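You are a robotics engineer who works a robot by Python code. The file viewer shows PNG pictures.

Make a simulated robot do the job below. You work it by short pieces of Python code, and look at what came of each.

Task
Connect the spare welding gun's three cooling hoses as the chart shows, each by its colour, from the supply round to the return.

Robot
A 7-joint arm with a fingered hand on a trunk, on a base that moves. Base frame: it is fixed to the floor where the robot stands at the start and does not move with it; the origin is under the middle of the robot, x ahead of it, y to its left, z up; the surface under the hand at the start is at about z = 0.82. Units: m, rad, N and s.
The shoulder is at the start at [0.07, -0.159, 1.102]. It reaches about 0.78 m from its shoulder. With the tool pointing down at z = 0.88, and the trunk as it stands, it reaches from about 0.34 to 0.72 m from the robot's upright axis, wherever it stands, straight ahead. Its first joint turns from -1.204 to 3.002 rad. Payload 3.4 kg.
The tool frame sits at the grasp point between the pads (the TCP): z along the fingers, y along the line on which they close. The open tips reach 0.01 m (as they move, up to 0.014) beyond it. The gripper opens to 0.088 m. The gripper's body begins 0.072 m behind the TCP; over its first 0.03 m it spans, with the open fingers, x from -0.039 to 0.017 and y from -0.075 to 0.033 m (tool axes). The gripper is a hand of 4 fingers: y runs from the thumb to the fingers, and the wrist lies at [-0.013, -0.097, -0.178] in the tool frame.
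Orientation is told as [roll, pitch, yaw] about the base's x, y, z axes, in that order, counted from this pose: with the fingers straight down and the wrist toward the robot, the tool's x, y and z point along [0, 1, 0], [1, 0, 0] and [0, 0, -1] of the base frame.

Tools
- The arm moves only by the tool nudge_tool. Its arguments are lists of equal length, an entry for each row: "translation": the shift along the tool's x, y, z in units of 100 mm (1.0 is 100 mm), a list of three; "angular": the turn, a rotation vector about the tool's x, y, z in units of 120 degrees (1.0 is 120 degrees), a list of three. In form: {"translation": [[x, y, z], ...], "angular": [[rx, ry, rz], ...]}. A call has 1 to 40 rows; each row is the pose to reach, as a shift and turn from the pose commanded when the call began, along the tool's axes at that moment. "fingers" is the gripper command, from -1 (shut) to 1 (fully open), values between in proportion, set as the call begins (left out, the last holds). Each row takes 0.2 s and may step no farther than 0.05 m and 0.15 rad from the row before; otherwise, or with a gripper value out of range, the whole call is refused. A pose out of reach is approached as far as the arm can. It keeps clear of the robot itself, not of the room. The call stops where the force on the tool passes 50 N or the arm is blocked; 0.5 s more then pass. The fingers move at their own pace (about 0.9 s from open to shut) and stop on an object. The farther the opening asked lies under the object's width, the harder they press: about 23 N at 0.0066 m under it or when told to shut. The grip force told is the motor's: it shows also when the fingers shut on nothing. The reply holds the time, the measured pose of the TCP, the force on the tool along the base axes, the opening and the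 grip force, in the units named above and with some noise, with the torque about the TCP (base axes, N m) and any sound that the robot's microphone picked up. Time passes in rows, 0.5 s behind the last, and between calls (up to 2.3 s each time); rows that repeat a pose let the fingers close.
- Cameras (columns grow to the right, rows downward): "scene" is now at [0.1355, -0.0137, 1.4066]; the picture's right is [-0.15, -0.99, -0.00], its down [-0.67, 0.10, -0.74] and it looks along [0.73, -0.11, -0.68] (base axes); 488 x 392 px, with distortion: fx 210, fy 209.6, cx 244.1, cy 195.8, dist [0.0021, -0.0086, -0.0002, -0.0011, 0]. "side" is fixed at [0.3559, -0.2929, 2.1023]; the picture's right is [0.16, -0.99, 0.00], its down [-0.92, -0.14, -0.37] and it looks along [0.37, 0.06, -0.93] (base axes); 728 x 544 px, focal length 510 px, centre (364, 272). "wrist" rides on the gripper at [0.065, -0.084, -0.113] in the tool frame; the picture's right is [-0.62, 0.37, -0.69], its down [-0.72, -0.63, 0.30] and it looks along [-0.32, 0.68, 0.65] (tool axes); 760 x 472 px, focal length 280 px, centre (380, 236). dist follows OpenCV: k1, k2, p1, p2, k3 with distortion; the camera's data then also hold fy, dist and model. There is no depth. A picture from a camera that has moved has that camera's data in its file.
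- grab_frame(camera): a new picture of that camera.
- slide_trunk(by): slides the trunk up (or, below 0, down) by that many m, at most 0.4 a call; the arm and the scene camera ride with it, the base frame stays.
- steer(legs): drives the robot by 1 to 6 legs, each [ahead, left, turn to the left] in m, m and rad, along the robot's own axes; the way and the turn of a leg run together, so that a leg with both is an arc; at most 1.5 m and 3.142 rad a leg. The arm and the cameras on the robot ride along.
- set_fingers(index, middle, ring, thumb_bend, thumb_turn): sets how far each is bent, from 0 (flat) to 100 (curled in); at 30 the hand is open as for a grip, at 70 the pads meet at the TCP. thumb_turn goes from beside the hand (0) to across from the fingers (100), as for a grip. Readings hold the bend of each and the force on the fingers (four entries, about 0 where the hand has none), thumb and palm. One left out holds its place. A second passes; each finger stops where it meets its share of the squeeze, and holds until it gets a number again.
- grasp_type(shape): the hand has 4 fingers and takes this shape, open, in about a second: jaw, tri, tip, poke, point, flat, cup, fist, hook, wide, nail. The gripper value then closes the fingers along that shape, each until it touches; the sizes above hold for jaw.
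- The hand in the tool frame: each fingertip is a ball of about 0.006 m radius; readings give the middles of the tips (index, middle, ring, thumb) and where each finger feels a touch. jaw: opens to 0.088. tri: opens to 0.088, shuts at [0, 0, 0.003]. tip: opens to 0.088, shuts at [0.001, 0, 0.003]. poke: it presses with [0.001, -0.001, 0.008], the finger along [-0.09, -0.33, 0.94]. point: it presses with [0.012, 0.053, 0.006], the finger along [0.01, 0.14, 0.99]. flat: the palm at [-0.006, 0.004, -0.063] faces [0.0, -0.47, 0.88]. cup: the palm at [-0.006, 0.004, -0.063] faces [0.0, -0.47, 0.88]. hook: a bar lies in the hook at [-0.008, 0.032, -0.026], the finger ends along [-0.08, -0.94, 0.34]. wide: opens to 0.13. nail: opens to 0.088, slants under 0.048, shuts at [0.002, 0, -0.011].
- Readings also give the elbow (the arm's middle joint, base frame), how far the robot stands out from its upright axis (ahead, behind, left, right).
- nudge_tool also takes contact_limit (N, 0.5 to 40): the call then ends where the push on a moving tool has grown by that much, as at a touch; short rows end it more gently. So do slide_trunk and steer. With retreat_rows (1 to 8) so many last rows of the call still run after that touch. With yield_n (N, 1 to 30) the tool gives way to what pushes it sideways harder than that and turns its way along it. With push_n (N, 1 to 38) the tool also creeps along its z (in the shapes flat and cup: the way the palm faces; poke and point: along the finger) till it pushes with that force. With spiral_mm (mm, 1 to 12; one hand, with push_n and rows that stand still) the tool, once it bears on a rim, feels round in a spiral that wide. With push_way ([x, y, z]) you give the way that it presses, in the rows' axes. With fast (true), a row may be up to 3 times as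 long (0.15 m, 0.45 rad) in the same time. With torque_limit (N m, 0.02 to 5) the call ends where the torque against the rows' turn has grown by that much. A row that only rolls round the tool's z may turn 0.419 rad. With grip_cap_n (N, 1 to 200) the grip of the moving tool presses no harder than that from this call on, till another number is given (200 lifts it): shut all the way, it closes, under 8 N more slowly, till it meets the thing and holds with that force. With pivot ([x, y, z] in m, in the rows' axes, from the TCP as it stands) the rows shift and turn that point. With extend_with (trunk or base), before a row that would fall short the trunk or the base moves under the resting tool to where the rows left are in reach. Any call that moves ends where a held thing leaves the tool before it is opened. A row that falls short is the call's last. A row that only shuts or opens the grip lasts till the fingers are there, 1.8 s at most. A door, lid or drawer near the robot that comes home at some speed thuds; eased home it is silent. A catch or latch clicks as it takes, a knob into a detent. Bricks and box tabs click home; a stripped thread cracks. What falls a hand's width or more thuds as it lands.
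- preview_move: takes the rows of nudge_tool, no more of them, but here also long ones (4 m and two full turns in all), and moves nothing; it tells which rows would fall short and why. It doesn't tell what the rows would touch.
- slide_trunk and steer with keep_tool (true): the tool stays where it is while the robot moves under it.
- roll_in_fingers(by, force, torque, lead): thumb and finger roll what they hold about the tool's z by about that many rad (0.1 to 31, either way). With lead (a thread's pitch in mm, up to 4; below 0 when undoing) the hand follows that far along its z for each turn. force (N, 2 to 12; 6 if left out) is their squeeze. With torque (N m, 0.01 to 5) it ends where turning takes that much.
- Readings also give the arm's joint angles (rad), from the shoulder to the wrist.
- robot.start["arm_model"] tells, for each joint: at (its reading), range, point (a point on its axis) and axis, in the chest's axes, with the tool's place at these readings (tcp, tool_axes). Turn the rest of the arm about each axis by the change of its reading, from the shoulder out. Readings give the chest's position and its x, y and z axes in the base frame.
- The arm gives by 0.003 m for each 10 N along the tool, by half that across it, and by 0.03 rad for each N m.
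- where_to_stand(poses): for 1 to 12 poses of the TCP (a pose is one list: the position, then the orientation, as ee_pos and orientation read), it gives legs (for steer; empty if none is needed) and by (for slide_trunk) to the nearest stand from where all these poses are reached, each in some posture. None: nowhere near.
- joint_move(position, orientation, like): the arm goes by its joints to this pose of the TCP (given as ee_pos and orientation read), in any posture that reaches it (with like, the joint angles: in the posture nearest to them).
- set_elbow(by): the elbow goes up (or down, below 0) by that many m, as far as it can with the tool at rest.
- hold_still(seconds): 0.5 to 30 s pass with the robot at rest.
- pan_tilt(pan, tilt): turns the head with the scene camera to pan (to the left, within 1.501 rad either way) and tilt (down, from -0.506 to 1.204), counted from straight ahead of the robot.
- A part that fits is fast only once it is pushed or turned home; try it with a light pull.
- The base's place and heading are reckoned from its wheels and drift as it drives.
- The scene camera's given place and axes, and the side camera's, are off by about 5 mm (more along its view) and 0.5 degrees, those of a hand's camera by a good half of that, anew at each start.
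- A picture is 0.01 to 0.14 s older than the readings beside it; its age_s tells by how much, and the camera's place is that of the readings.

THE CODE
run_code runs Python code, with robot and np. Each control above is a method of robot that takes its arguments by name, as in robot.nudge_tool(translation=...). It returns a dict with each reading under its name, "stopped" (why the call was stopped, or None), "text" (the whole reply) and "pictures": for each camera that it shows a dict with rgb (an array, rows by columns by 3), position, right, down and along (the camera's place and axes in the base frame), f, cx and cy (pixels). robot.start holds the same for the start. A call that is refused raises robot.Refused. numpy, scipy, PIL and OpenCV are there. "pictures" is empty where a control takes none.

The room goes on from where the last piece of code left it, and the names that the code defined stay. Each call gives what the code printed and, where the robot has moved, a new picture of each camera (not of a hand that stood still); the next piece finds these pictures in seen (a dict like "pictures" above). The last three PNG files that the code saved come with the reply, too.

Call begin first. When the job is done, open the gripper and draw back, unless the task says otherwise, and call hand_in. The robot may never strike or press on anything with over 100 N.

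Request:
begin()

```text
The code runs in /workdir/runs/start0.
clock: 0.0
ee_pos: [0.4538, 0.062, 1.1772]
orientation: [0.001, 0.0, -0.002]
force: [0.6, -1.0, 0.2]
ft_torque: [-0.02, 0.0, 0.01]
gripper_width: 0.0874
grip_force: 0.0
shape: jaw
bend: [30.0, 30.0, 30.0, 30.0, 97.0]
finger forces: [0.0, 0.0, 0.1, 0.0, 0.1, 0.0]
fingertips: [[0.0051, 0.049, 0.0025], [-0.0089, 0.0495, 0.003], [-0.0225, 0.05, -0.0009], [-0.0004, -0.0499, 0.0011]]
joint angles: [2.553, 0.295, 1.262, 1.627, 1.887, 1.356, -1.894]
elbow: [0.2309, -0.215, 1.3255]
trunk travel left (down, up): [-0.725, 0.115]
robot x, y, heading: [-0.0005, 0.0006, 0.002]
stands out: [0.518, 0.225, 0.221, 0.281]
chest position: [0.0003, -0.0005, 1.102]
chest axes: [[1.0, 0.0, -0.0005], [0.0, 1.0, 0.0006], [0.0005, -0.0006, 1.0]]
head pan, tilt: [-0.15, 0.742]
at 0 s; pictures: scene, wrist, side
```

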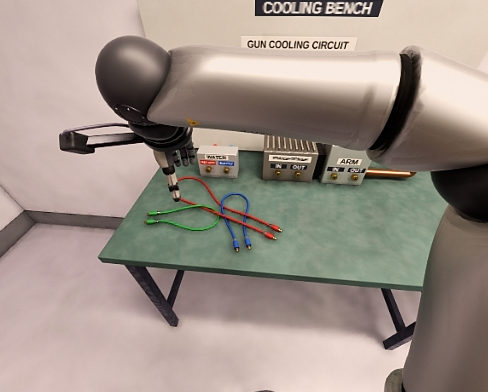

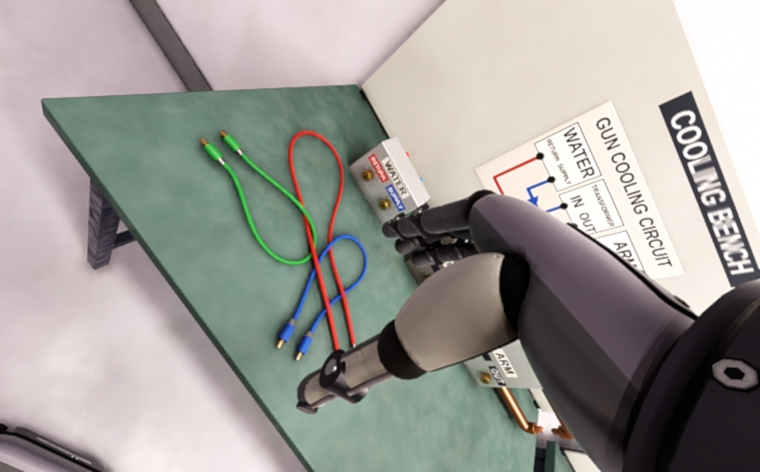

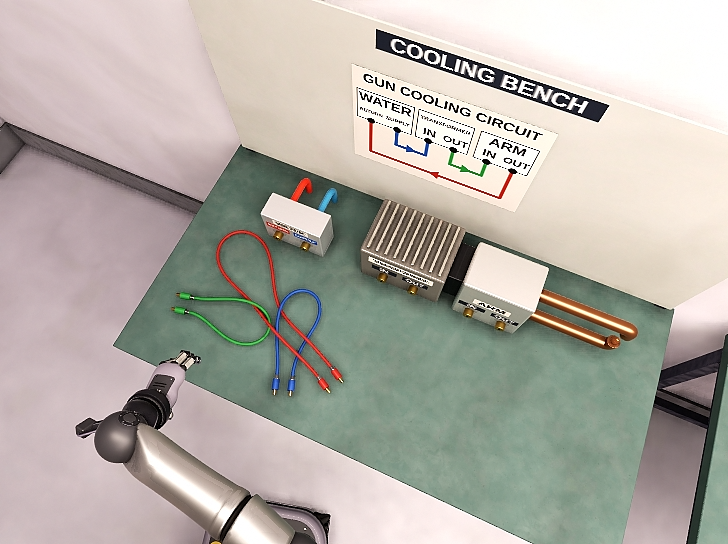

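```python
import numpy as np, cv2
from PIL import Image
S=robot.start
print(S.keys())
for k,v in S['pictures'].items():
    print(k,{a:(b if a!='rgb' else b.shape) for a,b in v.items()})
print(S['arm_model'])
def crop(pic,x0,y0,x1,y1,s,name):
    im=pic['rgb'] if isinstance(pic,dict) else pic
    im=Image.fromarray(np.asarray(im).astype('uint8')).crop((x0,y0,x1,y1))
    im=im.resize((int(im.width*s),int(im.height*s)),Image.LANCZOS); im.save(name)
crop(S['pictures']['side'],150,170,400,420,4,'a.png')
crop(S['pictures']['side'],340,50,660,370,3.5,'b.png')
crop(S['pictures']['wrist'],170,100,450,400,3.5,'c.png')
```

```text
dict_keys(['stopped', 'text', 'clock', 'ee_pos', 'orientation', 'force', 'ft_torque', 'gripper_width', 'grip_force', 'shape', 'bend', 'finger forces', 'fingertips', 'joint angles', 'elbow', 'trunk travel left (down, up)', 'robot x, y, heading', 'stands out', 'chest position', 'chest axes', 'head pan, tilt', 'pictures', 'arm_model'])
scene {'position': array([ 0.1355, -0.0137,  1.4066]), 'right': array([-1.487e-01, -9.889e-01, -6.000e-04]), 'down': array([-0.669 ,  0.101 , -0.7364]), 'along': array([ 0.7282, -0.1092, -0.6766]), 'f': 210.0, 'cx': 244.1, 'cy': 195.8, 'fy': 209.6, 'dist': array([ 0.0021, -0.0086, -0.0002, -0.0011,  0.    ]), 'model': 'radial', 'age_s': 0.094, 'rgb': (392, 488, 3)}
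wrist {'position': array([0.369 , 0.1262, 1.291 ]), 'right': array([ 0.368 , -0.6217,  0.6914]), 'down': array([-0.6306, -0.7133, -0.3057]), 'along': array([ 0.6833, -0.3236, -0.6546]), 'f': 280.4, 'cx': 380.0, 'cy': 236.0, 'age_s': 0.098, 'rgb': (472, 760, 3)}
side {'position': array([ 0.3559, -0.2929,  2.1023]), 'right': array([ 0.1562, -0.9877,  0.    ]), 'down': array([-0.917 , -0.145 , -0.3717]), 'along': array([ 0.3671,  0.058 , -0.9284]), 'f': 509.6, 'cx': 364.0, 'cy': 272.0, 'age_s': 0.089, 'rgb': (544, 728, 3)}
{'at': [2.55289, 0.29548, 1.26187, 1.62647, 1.88688, 1.35647, -1.89403], 'range': [[-1.15192, 2.96706], [-0.40143, 2.56563], [-2.56563, 2.56563], [0.03491, 2.51327], [-2.86234, 2.86234], [-2.00713, 2.00713], [-3.00197, 3.00197]], 'point': [[0.0695, -0.0914, 0.0004], [0.0695, -0.1581, 0.0004], [0.114, -0.1825, 0.0672], [0.2296, -0.2134, 0.2248], [0.2806, -0.1336, 0.2492], [0.3555, 0.0505, 0.2526], [0.3886, 0.0505, 0.2087]], 'axis': [[0.0, -1.0, 0.0006], [0.8319, -0.0004, -0.5549], [0.5308, -0.2907, 0.7961], [-0.7434, 0.2912, 0.6021], [0.3766, 0.9262, 0.017], [-0.7564, 0.3181, -0.5715], [0.6026, -0.0007, -0.798]], 'slides': [False, False, False, False, False, False, False], 'tcp': [0.4525, 0.063, 0.0749], 'tool_axes': [[0.0009, 1.0, -0.0002], [1.0, -0.0009, 0.001], [0.001, -0.0002, -1.0]]}
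at 0 s; pictures: a.png, b.png, c.png
```

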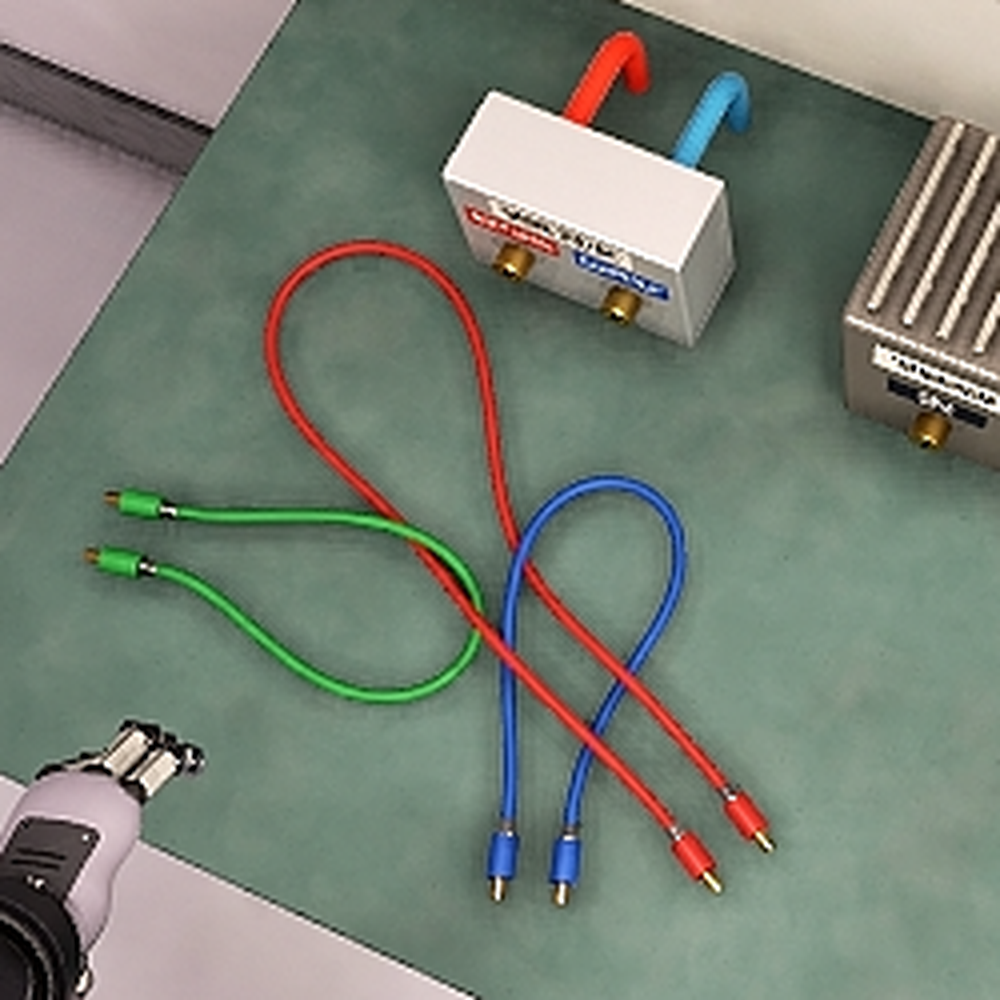

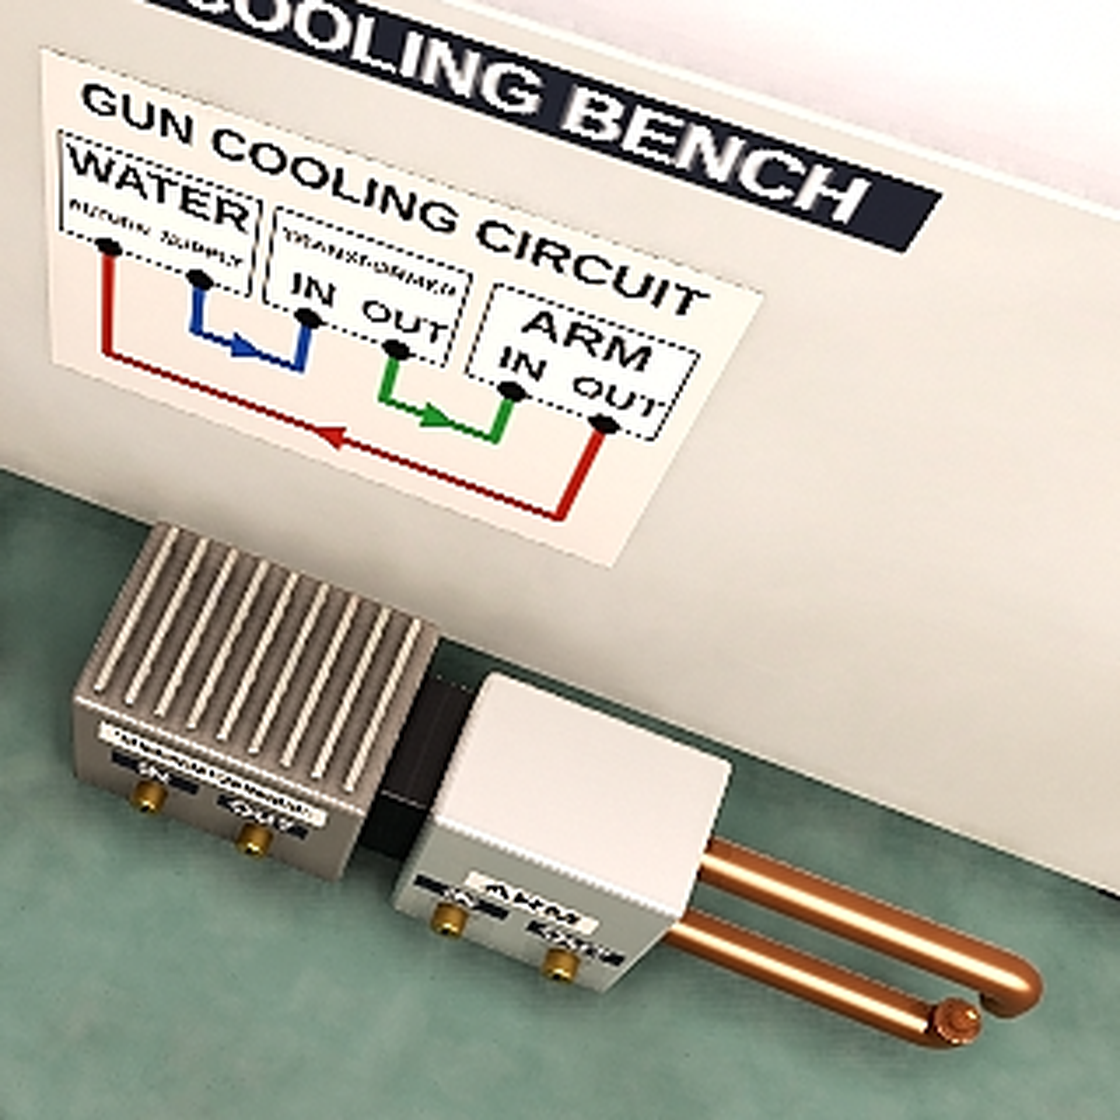

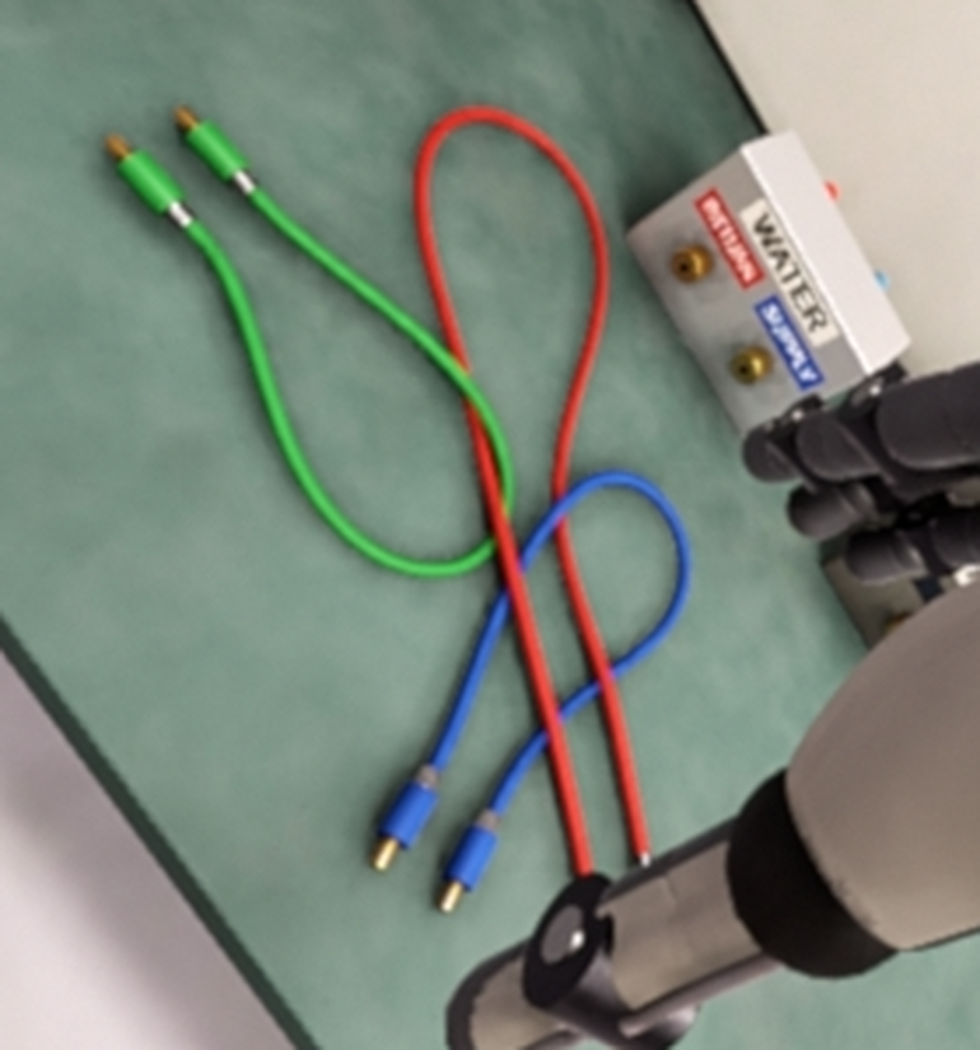

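```python
from scipy.spatial.transform import Rotation as Rot
def ray(p,u,v):
    x=(u-p['cx'])/p['f']; y=(v-p['cy'])/p.get('fy',p['f'])
    if 'dist' in p:
        K=np.array([[p['f'],0,p['cx']],[0,p.get('fy',p['f']),p['cy']],[0,0,1.]])
        x,y=cv2.undistortPoints(np.array([[[u,v]]],float),K,np.array(p['dist'])).ravel()
    d=x*np.array(p['right'])+y*np.array(p['down'])+np.array(p['along'])
    return np.array(p['position']),d/np.linalg.norm(d)
def onz(p,u,v,z):
    o,d=ray(p,u,v); return o+d*(z-o[2])/d[2]
def tri(*obs):
    A=np.zeros((3,3));b=np.zeros(3);rs=[]
    for p,u,v in obs:
        o,d=ray(p,u,v);M=np.eye(3)-np.outer(d,d);A+=M;b+=M@o;rs.append((o,M))
    X=np.linalg.solve(A,b)
    return X,[round(float(np.linalg.norm(M@(X-o))),4) for o,M in rs]
def proj(p,X):
    X=np.asarray(X,float); d=X-np.array(p['position'])
    z=d@np.array(p['along']);x=d@np.array(p['right'])/z;y=d@np.array(p['down'])/z
    if 'dist' in p:
        k1,k2,p1,p2,k3=p['dist'];r2=x*x+y*y;k=1+k1*r2+k2*r2*r2+k3*r2**3
        x,y=x*k+2*p1*x*y+p2*(r2+2*x*x),y*k+p1*(r2+2*y*y)+2*p2*x*y
    return np.stack([p['cx']+p['f']*x,p['cy']+p.get('fy',p['f'])*y],-1)
np.set_printoptions(precision=4,suppress=True,linewidth=160)
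P0=S['pictures'];sd=P0['side'];wr=P0['wrist'];sc=P0['scene']
A=lambda x,y:(sd,150+x/4,170+y/4)
B=lambda x,y:(sd,340+x/3.5,50+y/3.5)
C=lambda x,y:(wr,170+x/3.5,100+y/3.5)
print('return',tri(A(512,268),C(686,265)))
print('supply',tri(A(619,311),C(747,367)))
print('g1',tri(A(142,503),C(215,150)))
print('g2',tri(A(120,562),C(148,182)))
print('b1',tri(A(503,855),C(408,813)))
print('b2',tri(A(566,858),C(470,858)))
print('armout',tri(B(557,970),(wr,485,379)))
for n,q in dict(r1=A(693,858),r2=A(745,815),g1t=A(105,498),g1e=A(180,513),b1t=A(498,902),b1e=A(508,820)).items(): print(n,onz(*q,0.828))
for n,q in dict(tin=B(148,800),tout=B(251,843),ain=B(447,922),aout=B(557,970)).items(): print(n,onz(*q,0.87))
for q in [(113,346),(243,145),(672,308),(622,543),(330,440)]: print(q,onz(sd,*q,0.82))
crop(sc,130,130,420,280,4,'a.png')
```

```text
return (array([0.9093, 0.0301, 0.8683]), [0.0025, 0.0025])
supply (array([ 0.8885, -0.0482,  0.8699]), [0.0018, 0.0018])
g1 (array([0.7214, 0.2467, 0.8245]), [0.0028, 0.0028])
g2 (array([0.6797, 0.2493, 0.8235]), [0.0024, 0.0024])
b1 (array([ 0.5312, -0.0437,  0.8254]), [0.0004, 0.0004])
b2 (array([ 0.5343, -0.0832,  0.8263]), [0.0015, 0.0015])
armout (array([ 0.7483, -0.5718,  0.8726]), [0.0003, 0.0003])
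r1 [ 0.5478 -0.1605  0.828 ]
r2 [ 0.579  -0.1876  0.828 ]
g1t [0.7188 0.2675 0.828 ]
g1e [0.7164 0.2156 0.828 ]
b1t [ 0.5028 -0.0473  0.828 ]
b1e [ 0.5528 -0.0423  0.828 ]
tin [ 0.8324 -0.2656  0.87  ]
tout [ 0.8108 -0.345   0.87  ]
ain [ 0.7728 -0.4919  0.87  ]
aout [ 0.7494 -0.5723  0.87  ]
(113, 346) [0.5608 0.3903 0.82  ]
(243, 145) [1.2129 0.2114 0.82  ]
(672, 308) [ 0.8888 -1.0306  0.82  ]
(622, 543) [ 0.3087 -0.8841  0.82  ]
(330, 440) [ 0.4222 -0.2001  0.82  ]
at 0 s; pictures: a.png
```

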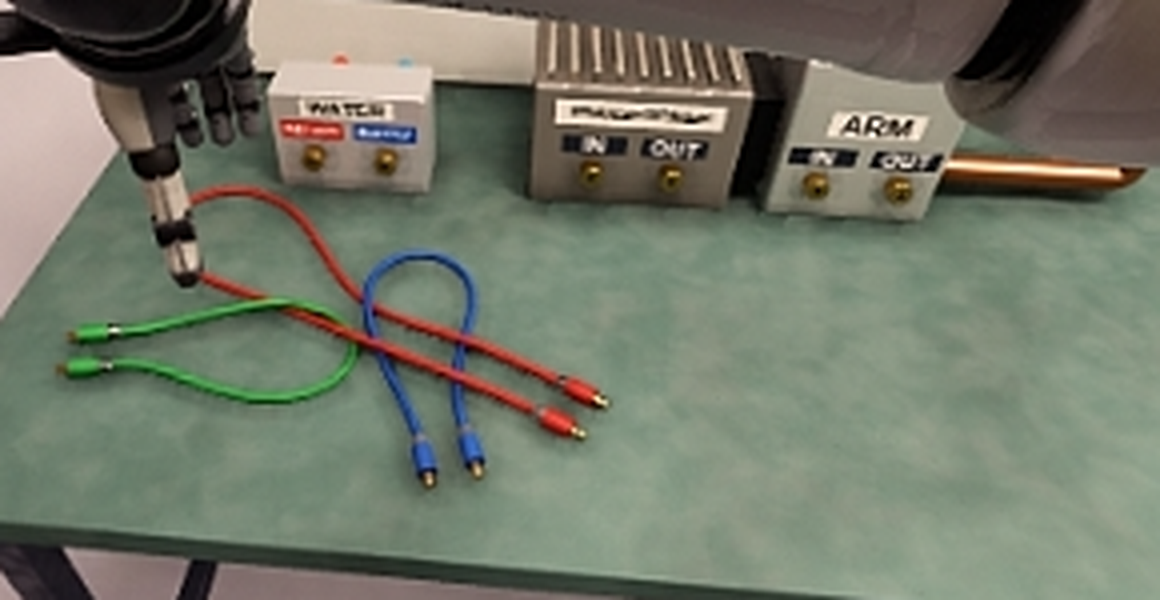

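```python
import time,datetime
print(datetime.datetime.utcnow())
R0=np.array([[0,1,0],[1,0,0],[0,0,-1.]]).T
def Rof(rpy): return Rot.from_euler('xyz',rpy).as_matrix()@R0
def rpyof(R): return Rot.from_matrix(R@R0.T).as_euler('xyz')
last=dict(S)
def upd(r):
    global last
    last=r
    return r
def pose(): return np.array(last['ee_pos']),Rof(last['orientation'])
def brief(r=None):
    r=r or last
    print('t',r['clock'],'pos',r['ee_pos'],'rpy',np.round(np.degrees(r['orientation']),1),'F',r['force'],'T',r['ft_torque'],'w',r['gripper_width'],'g',r['grip_force'],'stop',r['stopped'])
    ex=[k for k in r if k not in S]
    for k in ex: print('  ',k,r[k])
def rows_for(wps,step=0.03,astep=0.12,start=None):
    p0,Rr=start or pose(); T=[];Aa=[];pp,Rp=p0,Rr
    for p,R in wps:
        p=np.array(p,float); R=Rp if R is None else R
        rv=Rot.from_matrix(Rp.T@R).as_rotvec()
        n=max(1,int(np.ceil(max(np.linalg.norm(p-pp)/step,np.linalg.norm(rv)/astep))))
        for i in range(1,n+1):
            q=pp+(p-pp)*i/n; Q=Rp@Rot.from_rotvec(rv*i/n).as_matrix()
            T.append((Rr.T@(q-p0)/0.1).tolist()); Aa.append((Rot.from_matrix(Rr.T@Q).as_rotvec()/np.radians(120)).tolist())
        pp,Rp=p,R
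    return T,Aa
def tr(pts,z=0.824):
    X=np.array([onz(*A(*q),z) for q in pts]); return np.linalg.norm(np.diff(X,axis=0),axis=1).sum()
print('blue',tr([(498,902),(508,820),(508,650),(515,570),(545,510),(610,482),(665,505),(682,560),(660,630),(610,705),(578,780),(560,905)]))
print('green',tr([(105,498),(180,513),(350,518),(430,540),(478,600),(460,665),(390,697),(310,672),(230,605),(160,570),(85,555)]))
print('red',tr([(718,890),(665,820),(520,665),(400,530),(300,420),(270,340),(300,270),(370,245),(440,275),(480,350),(495,480),(530,580),(630,690),(725,790),(772,848)]))
ims=[]
for sh in ['tri','tip','jaw']:
    upd(robot.grasp_type(shape=sh)); print(sh,last['fingertips'],last['bend'])
    for f in [0,-0.6]:
        r=upd(robot.nudge_tool(translation=[[0,0,0]]*3,angular=[[0,0,0]]*3,fingers=f))
        print(f,r['gripper_width'],r['fingertips'],r['bend'])
    ims.append(r['pictures']['wrist']['rgb'][150:420,250:600])
print(r['text'])
Image.fromarray(np.hstack(ims)).resize((1575,405)).save('a.png')
```

```text
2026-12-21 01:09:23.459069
blue 0.6216859677395085
green 0.5998650390421332
red 1.1237071699794499
tri [[0.0066, 0.0496, 0.002], [-0.0063, 0.0498, 0.0027], [-0.0209, -0.0058, -0.0441], [-0.0004, -0.0499, 0.0011]] [31.0, 30.0, 93.0, 30.0, 97.0]
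0 0.0429 [[0.0075, 0.0276, 0.0034], [-0.0068, 0.0285, 0.0037], [-0.0208, -0.0054, -0.0471], [-0.0002, -0.0287, 0.0029]] [50.0, 50.0, 95.0, 51.0, 100.0]
-0.6 0.0141 [[0.0072, 0.0142, 0.0045], [-0.0078, 0.0154, 0.0031], [-0.0208, -0.0054, -0.0471], [-0.0007, -0.015, 0.0034]] [62.0, 62.0, 95.0, 64.0, 100.0]
Traceback (most recent call last):
  File "code3", line 40, in <module>
    ims.append(r['pictures']['wrist']['rgb'][150:420,250:600])
               ~~~~~~~~~~~~~^^^^^^^^^
KeyError: 'wrist'
at 5 s; pictures: scene, wrist, side
```

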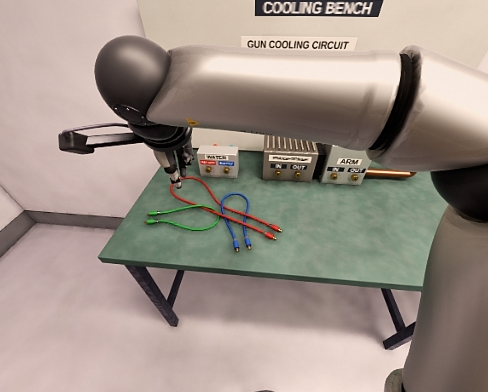

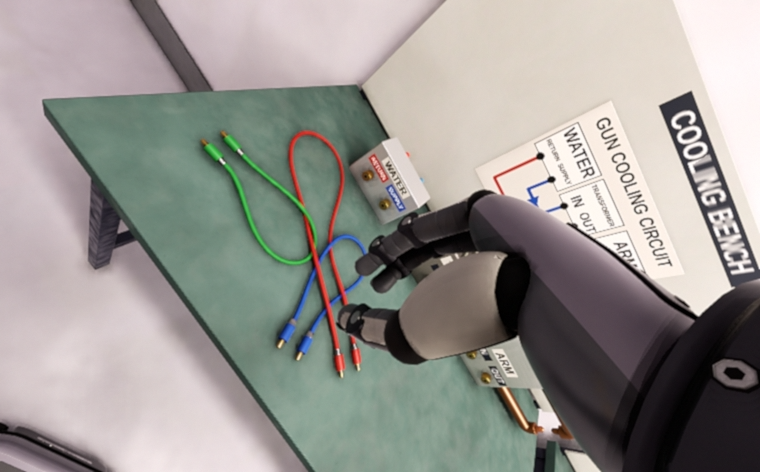

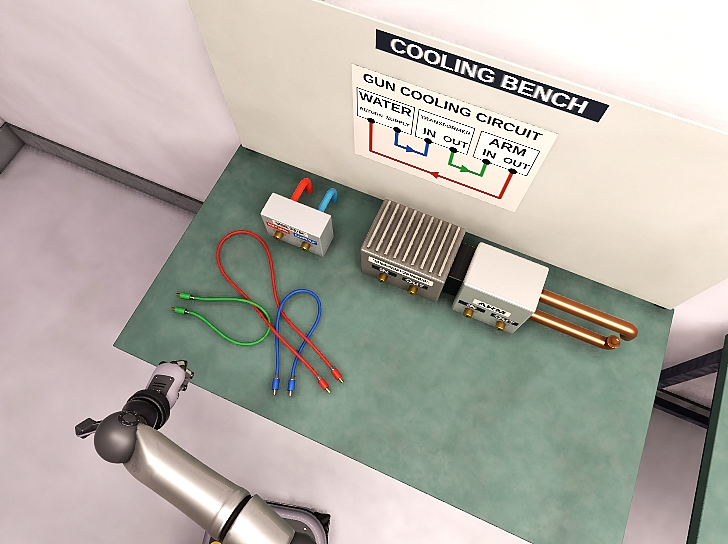

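```python
D=lambda x,y:(sc,130+x/4,130+y/4)
th=np.radians(-14.9); U=np.array([np.cos(th),np.sin(th),0]); V=np.array([-np.sin(th),np.cos(th),0]); Z=np.array([0,0,1.])
uv=lambda X:np.array([X@U,X@V,X[2]])
W=lambda u,v,z:u*U+v*V+z*Z
for n,o in dict(wtl=(A(445,173),D(268,92)),wtr=(A(681,268),D(433,92)),wbr=(A(692,345),D(430,190)),ttl=(B(74,697),D(533,88)),ttr=(B(365,812),D(752,93)),tbr=(B(342,878),D(727,208)),abr=(B(603,992),D(918,218)),tin=(B(148,800),D(592,175)),tout=(B(251,843),D(671,179)),ain=(B(447,922),D(817,187)),aout=(B(557,970),D(898,191))).items():
    X,e=tri(*o);print(n,uv(X),e)
for z in [0.15,0.25,0.35]: print(z,onz(sd,330,515,z),onz(sd,255,495,z))
for q in [(113,346),(200,386),(330,440),(450,497),(540,538)]: print(uv(onz(sd,*q,0.818)))
def Rplug(dir_deg,tilt=0,sign=-1):
    # tool orientation that holds a level plug pointing along dir (base frame); sign: plug points along sign*x ; tilt: hand leans back
    a=np.radians(dir_deg);d=np.array([np.cos(a),np.sin(a),0]);t=np.radians(tilt)
    z=-Z*np.cos(t)+d*np.sin(t); x=sign*(d*np.cos(t)+Z*np.sin(t)); return np.stack([x,np.cross(z,x),z],1)
def pl(p,R): return list(map(float,p))+list(map(float,rpyof(R)))
for tilt in [0,20,35]:
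  for sign in [-1,1]:
    r=robot.where_to_stand(poses=[pl(W(0.86,v,0.87),Rplug(-14.9,tilt,sign)) for v in (0.181,-0.043)])
    print(tilt,sign,r['text'])
```

```text
wtl [0.8878 0.3064 0.937 ] [0.0003, 0.0003]
wtr [0.8814 0.1308 0.9532] [0.0018, 0.0018]
wbr [0.8842 0.1362 0.8236] [0.0008, 0.0008]
ttl [0.891  0.0261 0.958 ] [0.0012, 0.0012]
ttr [ 0.8894 -0.191   0.9673] [0.0018, 0.0018]
tbr [ 0.8921 -0.1962  0.8204] [0.0005, 0.0005]
abr [ 0.8861 -0.4     0.8276] [0.0027, 0.0027]
tin [ 0.874  -0.0423  0.8665] [0.0001, 0.0001]
tout [ 0.8724 -0.1252  0.8692] [0.0003, 0.0003]
ain [ 0.8733 -0.2764  0.8704] [0.0002, 0.0002]
aout [ 0.8712 -0.3585  0.8729] [0.0017, 0.0017]
0.15 [ 0.2136 -0.1962  0.15  ] [0.235  0.0754 0.15  ]
0.25 [ 0.2209 -0.2012  0.25  ] [0.2412 0.0565 0.25  ]
0.35 [ 0.2282 -0.2061  0.35  ] [0.2474 0.0376 0.35  ]
[0.4416 0.5225 0.818 ]
[0.4442 0.2663 0.818 ]
[ 0.4595 -0.0846  0.818 ]
[ 0.4585 -0.3912  0.818 ]
[ 0.4611 -0.6052  0.818 ]
0 -1 legs: [[0.375, 0.0, 0.0]]
by: 0.0
0 1 legs: [[0.45, 0.0, 0.0]]
by: 0.0
20 -1 legs: [[0.3, 0.0, 0.0]]
by: 0.0
20 1 legs: [[0.375, 0.0, 0.0]]
by: 0.0
35 -1 legs: [[0.3, 0.0, 0.0]]
by: 0.0
35 1 legs: [[0.3, 0.075, 0.0]]
by: 0.0
at 5 s; pictures: scene, wrist, side
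```

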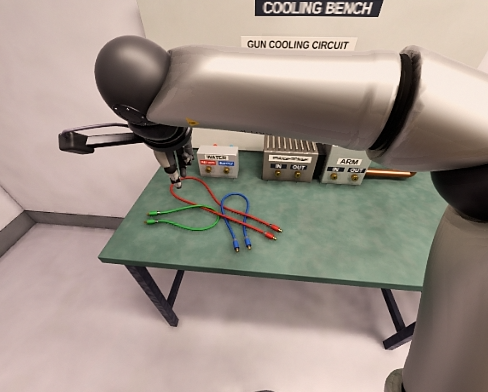

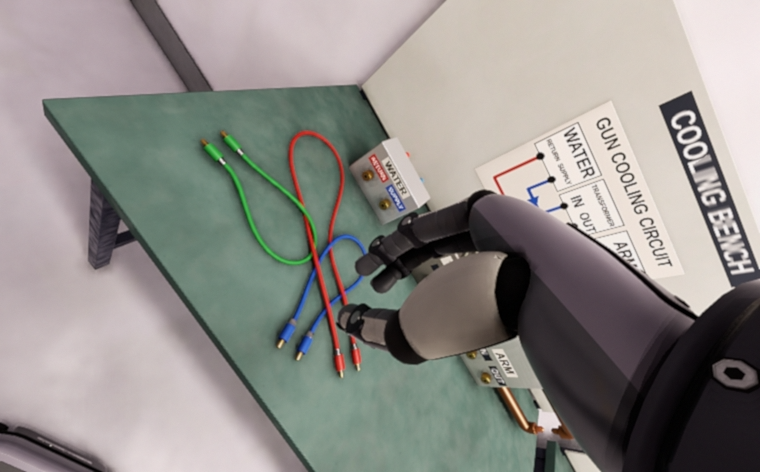

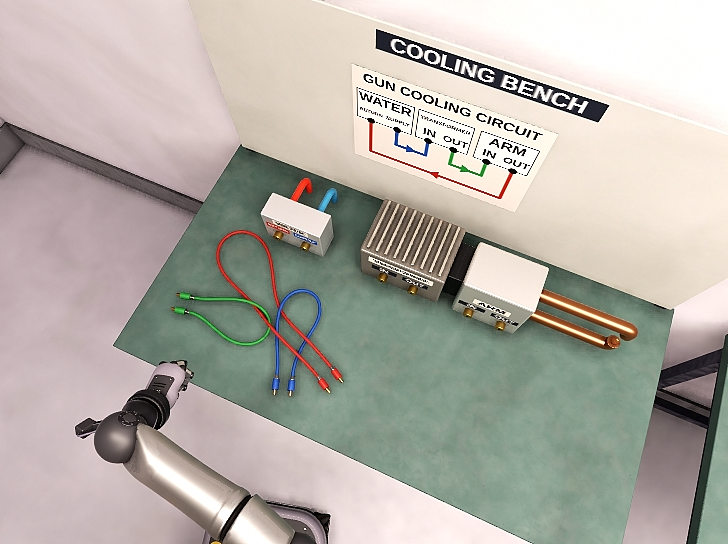

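```python
from scipy.optimize import least_squares
AM=S['arm_model'];q0=np.array(AM['at']);QR=np.array(AM['range']);PT=np.array(AM['point']);AX=np.array(AM['axis']);AX/=np.linalg.norm(AX,axis=1)[:,None]
TCP0=np.array(AM['tcp']);TA0=np.array(AM['tool_axes']).T
def rod(a,t):
    K=np.array([[0,-a[2],a[1]],[a[2],0,-a[0]],[-a[1],a[0],0]]);return np.eye(3)+np.sin(t)*K+(1-np.cos(t))*K@K
def fk(q,full=False):
    R=np.eye(3);t=np.zeros(3);pts=[];axs=[]
    for i in range(7):
        pts.append(R@PT[i]+t);axs.append(R@AX[i])
        Ri=rod(AX[i],q[i]-q0[i]);t=t+R@(PT[i]-Ri@PT[i]);R=R@Ri
    p=R@TCP0+t;Rt=R@TA0
    return (p,Rt,np.array(pts),np.array(axs)) if full else (p,Rt)
def ik(p,R,q,it=60,mar=0.05):
    q=np.array(q,float);lo=QR[:,0]+mar;hi=QR[:,1]-mar;mid=QR.mean(1);hw=(QR[:,1]-QR[:,0])/2
    for k in range(it):
        pp,Rt,pts,axs=fk(q,True)
        e=np.r_[p-pp,0.3*Rot.from_matrix(R@Rt.T).as_rotvec()]
        if np.linalg.norm(e)<3e-4 and k>8:break
        J=np.vstack([np.cross(axs,pp-pts).T,0.3*axs.T])
        Ji=J.T@np.linalg.inv(J@J.T+1e-4*np.eye(6))
        dq=Ji@e+(np.eye(7)-Ji@J)@(-0.15*((q-mid)/hw)**5)
        dq*=min(1,0.4/ (np.abs(dq).max()+1e-9));q=np.clip(q+dq,lo,hi)
    return q,np.linalg.norm(e)
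rng=np.random.default_rng(0)
def chest(p,R,stand):
    x,y,h,zc=stand;Rz=rod(Z,h);return Rz.T@(p-np.array([x,y,zc])),Rz.T@R
def sols(p,R,stand,n=8):
    pc,Rc=chest(p,R,stand);out=[]
    for i in range(n):
        q,e=ik(pc,Rc,rng.uniform(QR[:,0],QR[:,1]))
        if e<2e-3: out.append(q)
    return out
def margin(q): return np.minimum(q-QR[:,0],QR[:,1]-q).min()
for u0 in [0.2,0.26]:
 for zc in [1.102,1.2]:
  st=(*W(u0,0,0)[:2],th,zc)
  for tilt in [0,25]:
    s=''
    for v in [-0.5,-0.35,-0.2,-0.05,0.1,0.25]:
        so=sols(W(0.86,v,0.87),Rplug(-14.9,tilt,-1),st,5)
        s+=' %5.2f'%(max(map(margin,so)) if so else -1)
    print(u0,zc,tilt,s)
print(fk(q0,True)[2])
```

```text
0.2 1.102 0  -1.00 -1.00 -1.00 -1.00 -1.00 -1.00
0.2 1.102 25  -1.00 -1.00  0.61  0.86  0.30 -1.00
0.2 1.2 0  -1.00 -1.00 -1.00 -1.00 -1.00 -1.00
0.2 1.2 25  -1.00 -1.00  0.46  0.33  0.26 -1.00
0.26 1.102 0  -1.00 -1.00  0.57  0.35  0.10 -1.00
0.26 1.102 25  -1.00  0.69  0.37  0.98  0.69  0.11
0.26 1.2 0  -1.00 -1.00 -1.00  0.55 -1.00 -1.00
0.26 1.2 25  -1.00  0.34  1.09  0.90  0.39 -1.00
[[ 0.0695 -0.0914  0.0004]
 [ 0.0695 -0.1581  0.0004]
 [ 0.114  -0.1825  0.0672]
 [ 0.2296 -0.2134  0.2248]
 [ 0.2806 -0.1336  0.2492]
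 [ 0.3555  0.0505  0.2526]
 [ 0.3886  0.0505  0.2087]]
at 5 s; pictures: none, as the robot has not moved
```

```python
st=(0,0,0,1.102)
for tilt in [0,22]:
  print('tilt',tilt,'dirs',list(range(-240,121,30)))
  for (x,y) in [(0.35,0.15),(0.35,-0.1),(0.35,-0.35),(0.48,0.15),(0.48,-0.1),(0.48,-0.35),(0.58,-0.1)]:
    s=''
    for d in range(-240,121,30):
        so=sols(np.array([x,y,0.83]),Rplug(d,tilt,-1),st,4)
        s+=' %5.2f'%(max(map(margin,so)) if so else -1)
    print((x,y),s)
```

```text
tilt 0 dirs [-240, -210, -180, -150, -120, -90, -60, -30, 0, 30, 60, 90, 120]
(0.35, 0.15)   0.13 -1.00 -1.00 -1.00 -1.00  0.27  0.06  0.34 -1.00  0.11  0.23  0.25 -1.00
(0.35, -0.1)   0.05  0.23  0.15  0.17 -1.00 -1.00 -1.00  0.12  0.31  0.50  0.31  0.14  0.30
(0.35, -0.35)   0.14  0.38  0.27  0.06  0.12  0.23  0.42 -1.00  0.25  0.48  0.30  0.19  0.05
(0.48, 0.15)  -1.00 -1.00 -1.00  0.06  0.24  0.48 -1.00  0.39  0.64 -1.00 -1.00 -1.00 -1.00
(0.48, -0.1)   0.06  0.22  0.32  0.60 -1.00  0.40  0.46  0.65  0.89  0.59  0.15  0.30  0.09
(0.48, -0.35)   0.43  0.41  0.32  0.62  0.43  0.65  0.42  0.57  0.37  0.21  0.22  0.25  0.20
(0.58, -0.1)  -1.00  0.17  0.42  0.50  0.06  0.62  0.93  0.35  0.56 -1.00 -1.00 -1.00 -1.00
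tilt 22 dirs [-240, -210, -180, -150, -120, -90, -60, -30, 0, 30, 60, 90, 120]
(0.35, 0.15)   0.30  0.10 -1.00 -1.00 -1.00 -1.00  0.15  0.21  0.33  0.52  0.62 -1.00  0.11
(0.35, -0.1)   0.41  0.08  0.35  0.17  0.23 -1.00 -1.00 -1.00  0.08  0.29  0.39  0.39  0.06
(0.35, -0.35)   0.05  0.08  0.05  0.18  0.13  0.08  0.17  0.38  0.42  0.17  0.14  0.22  0.53
(0.48, 0.15)  -1.00 -1.00 -1.00 -1.00 -1.00  0.12  0.20  0.56  0.34  0.66  0.46  0.08 -1.00
(0.48, -0.1)  -1.00  0.06 -1.00 -1.00  0.24  0.10  0.21  0.22  0.58  0.85  0.38  0.14  0.06
(0.48, -0.35)   0.18  0.49  0.24  0.50  0.62  0.51  0.20  0.07  0.26  0.10  0.18  0.06  0.19
(0.58, -0.1)  -1.00 -1.00 -1.00  0.28  0.18  0.43  0.32  0.85  1.08  0.41 -1.00 -1.00 -1.00
at 5 s; pictures: none, as the robot has not moved
```

```python
def drive(u,v,h=None,**kw):
    h=th if h is None else h
    x,y,hh=last['robot x, y, heading'];t=W(u,v,0)[:2]-[x,y]
    c,s=np.cos(hh),np.sin(hh);d=[c*t[0]+s*t[1],-s*t[0]+c*t[1]]
    legs=[[float(d[0]),float(d[1]),0.0]] if np.hypot(*d)>0.003 else []
    if abs(h-hh)>0.01: legs.append([0,0,float(h-hh)])
    r=upd(robot.steer(legs=legs,**kw));print('robot',uv(np.r_[r['robot x, y, heading'][:2],0])[:2],np.degrees(r['robot x, y, heading'][2]),r['stopped']);return r
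def move(wps,step=0.03,astep=0.12,prev=True,hold=0,**kw):
    T,Aa=rows_for(wps,step,astep)
    T+= [T[-1]]*hold;Aa+=[Aa[-1]]*hold
    assert len(T)<=40,len(T)
    if prev:
        pv=robot.preview_move(translation=T,angular=Aa)
        if prev=='only': print(pv['text']);return pv
        if 'short' in pv['text'] and not OKTXT(pv['text']): print('PREVIEW:',pv['text']);raise RuntimeError('falls short')
    r=upd(robot.nudge_tool(translation=T,angular=Aa,**kw));brief(r);return r
drive(0.15,0.22);brief()
p,R=pose()
pv=move([(p+[0,0,-0.05],R)],prev='only');print(pv)
pv=move([(p+[0.6,0,-0.05],R)],prev='only');print(pv)
```

```text
robot [0.1489 0.2247] -15.126085791453734 None
t 7.4 pos [0.6536, 0.1205, 1.1772] rpy [  0.1   0.1 -15.2] F [-0.6, -0.3, -0.2] T [-0.02, -0.03, 0.02] w 0.0147 g 0.0 stop None
every row is in reach
fingertips at the last pose, as now bent (base frame): [[0.667, 0.123, 1.123], [0.665, 0.109, 1.124], [0.641, 0.101, 1.174], [0.638, 0.124, 1.124]]
{'stopped': None, 'text': 'every row is in reach\nfingertips at the last pose, as now bent (base frame): [[0.667, 0.123, 1.123], [0.665, 0.109, 1.124], [0.641, 0.101, 1.174], [0.638, 0.124, 1.124]]', 'every row is in reach': '', 'fingertips at the last pose, as now bent (base frame)': [[0.667, 0.123, 1.123], [0.665, 0.109, 1.124], [0.641, 0.101, 1.174], [0.638, 0.124, 1.124]], 'pictures': {}}
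would fall short: row 7, 8, 9, 10, 11, 12, 13, 14, 15, 16, 17, 18, 19, 20, 21 (row 7: the arm is stretched; short by 0.022 m and 0.0 rad; no clear posture reaches the last pose from here; it does with the base 0.6 m ahead and 0.0 to the left; with extend_with the robot looks for a place from which the rows are in reach)
fingertips at the last pose, as now bent (base frame): [[1.267, 0.122, 1.123], [1.265, 0.108, 1.124], [1.241, 0.1, 1.174], [1.238, 0.123, 1.124]]
{'stopped': None, 'text': 'would fall short: row 7, 8, 9, 10, 11, 12, 13, 14, 15, 16, 17, 18, 19, 20, 21 (row 7: the arm is stretched; short by 0.022 m and 0.0 rad; no clear posture reaches the last pose from here; it does with the base 0.6 m ahead and 0.0 to the left; with extend_with the robot looks for a place from which the rows are in reach)\nfingertips at the last pose, as now bent (base frame): [[1.267, 0.122, 1.123], [1.265, 0.108, 1.124], [1.241, 0.1, 1.174], [1.238, 0.123, 1.124]]', 'would fall short': 'row 7, 8, 9, 10, 11, 12, 13, 14, 15, 16, 17, 18, 19, 20, 21 (row 7: the arm is stretched; short by 0.022 m and 0.0 rad; no clear posture reaches the last pose from here; it does with the base 0.6 m ahead and 0.0 to the left; with extend_with the robot looks for a place from which the rows are in reach)', 'fingertips at the last pose, as now bent (base frame)': [[1.267, 0.122, 1.123], [1.265, 0.108, 1.124], [1.241, 0.1, 1.174], [1.238, 0.123, 1.124]], 'pictures': {}}
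at 7 s; pictures: scene, wrist, side
```

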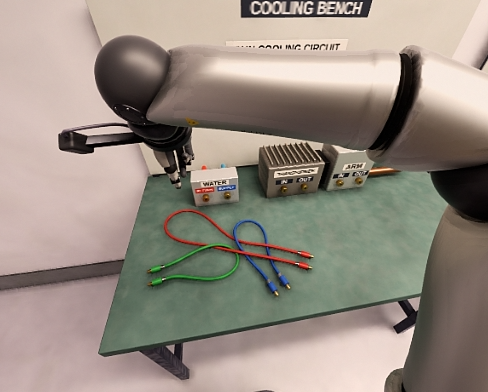

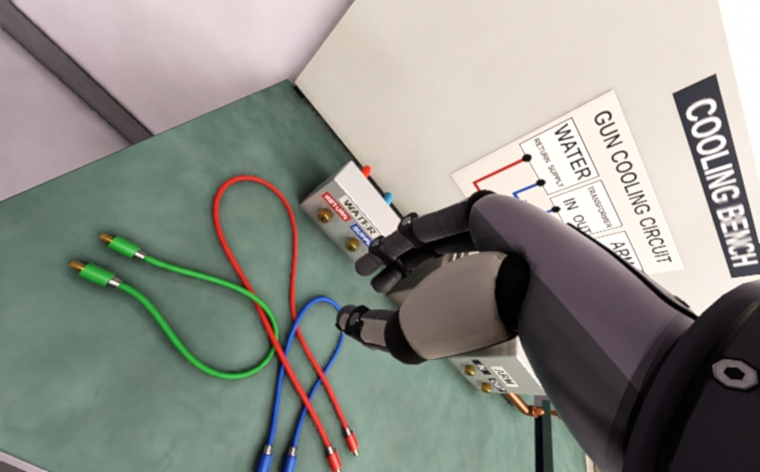

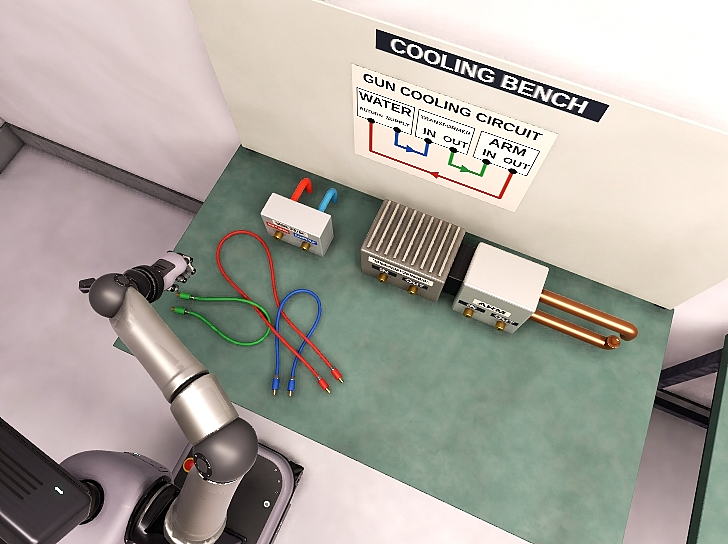

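```python
OKTXT=lambda t:'every row is in reach' in t
def snap(c='wrist'):
    return robot.grab_frame(camera=c)['pictures'][c]
r=move([([0.70,0.247,0.97],Rplug(88,0,1))],fingers=-0.3,hold=2)
w1=snap()
r=move([([0.721,0.247,0.89],Rplug(88,0,1))],hold=2)
w2=snap()
print(last['joint angles'],last['elbow'],last['chest position'])
crop(w1,0,0,760,472,1.8,'a.png');crop(w2,130,120,530,472,3,'b.png')
```

```text
t 10.5 pos [0.6995, 0.2441, 0.9684] rpy [-0.2  0.2 -2. ] F [-0.7, -0.2, 0.3] T [0.01, 0.03, -0.01] w 0.0277 g 0.0 stop None
   mean force [0.12, 0.32, -0.07]
   joints allow a turn about the tool's z of [0.524, -0.873]
t 11.6 pos [0.7221, 0.2485, 0.8891] rpy [ 0.3 -0.2 -1.9] F [0.6, 0.4, 0.1] T [-0.02, -0.02, 0.03] w 0.0277 g 0.1 stop None
   mean force [0.12, -0.11, -0.75]
   joints allow a turn about the tool's z of [0.349, -0.873]
[2.04, -0.22, 0.974, 1.466, 1.405, 0.864, -1.527] [0.4835, 0.0237, 1.2117] [0.1986, 0.1782, 1.1021]
at 12 s; pictures: scene, wrist, side, a.png, b.png
```

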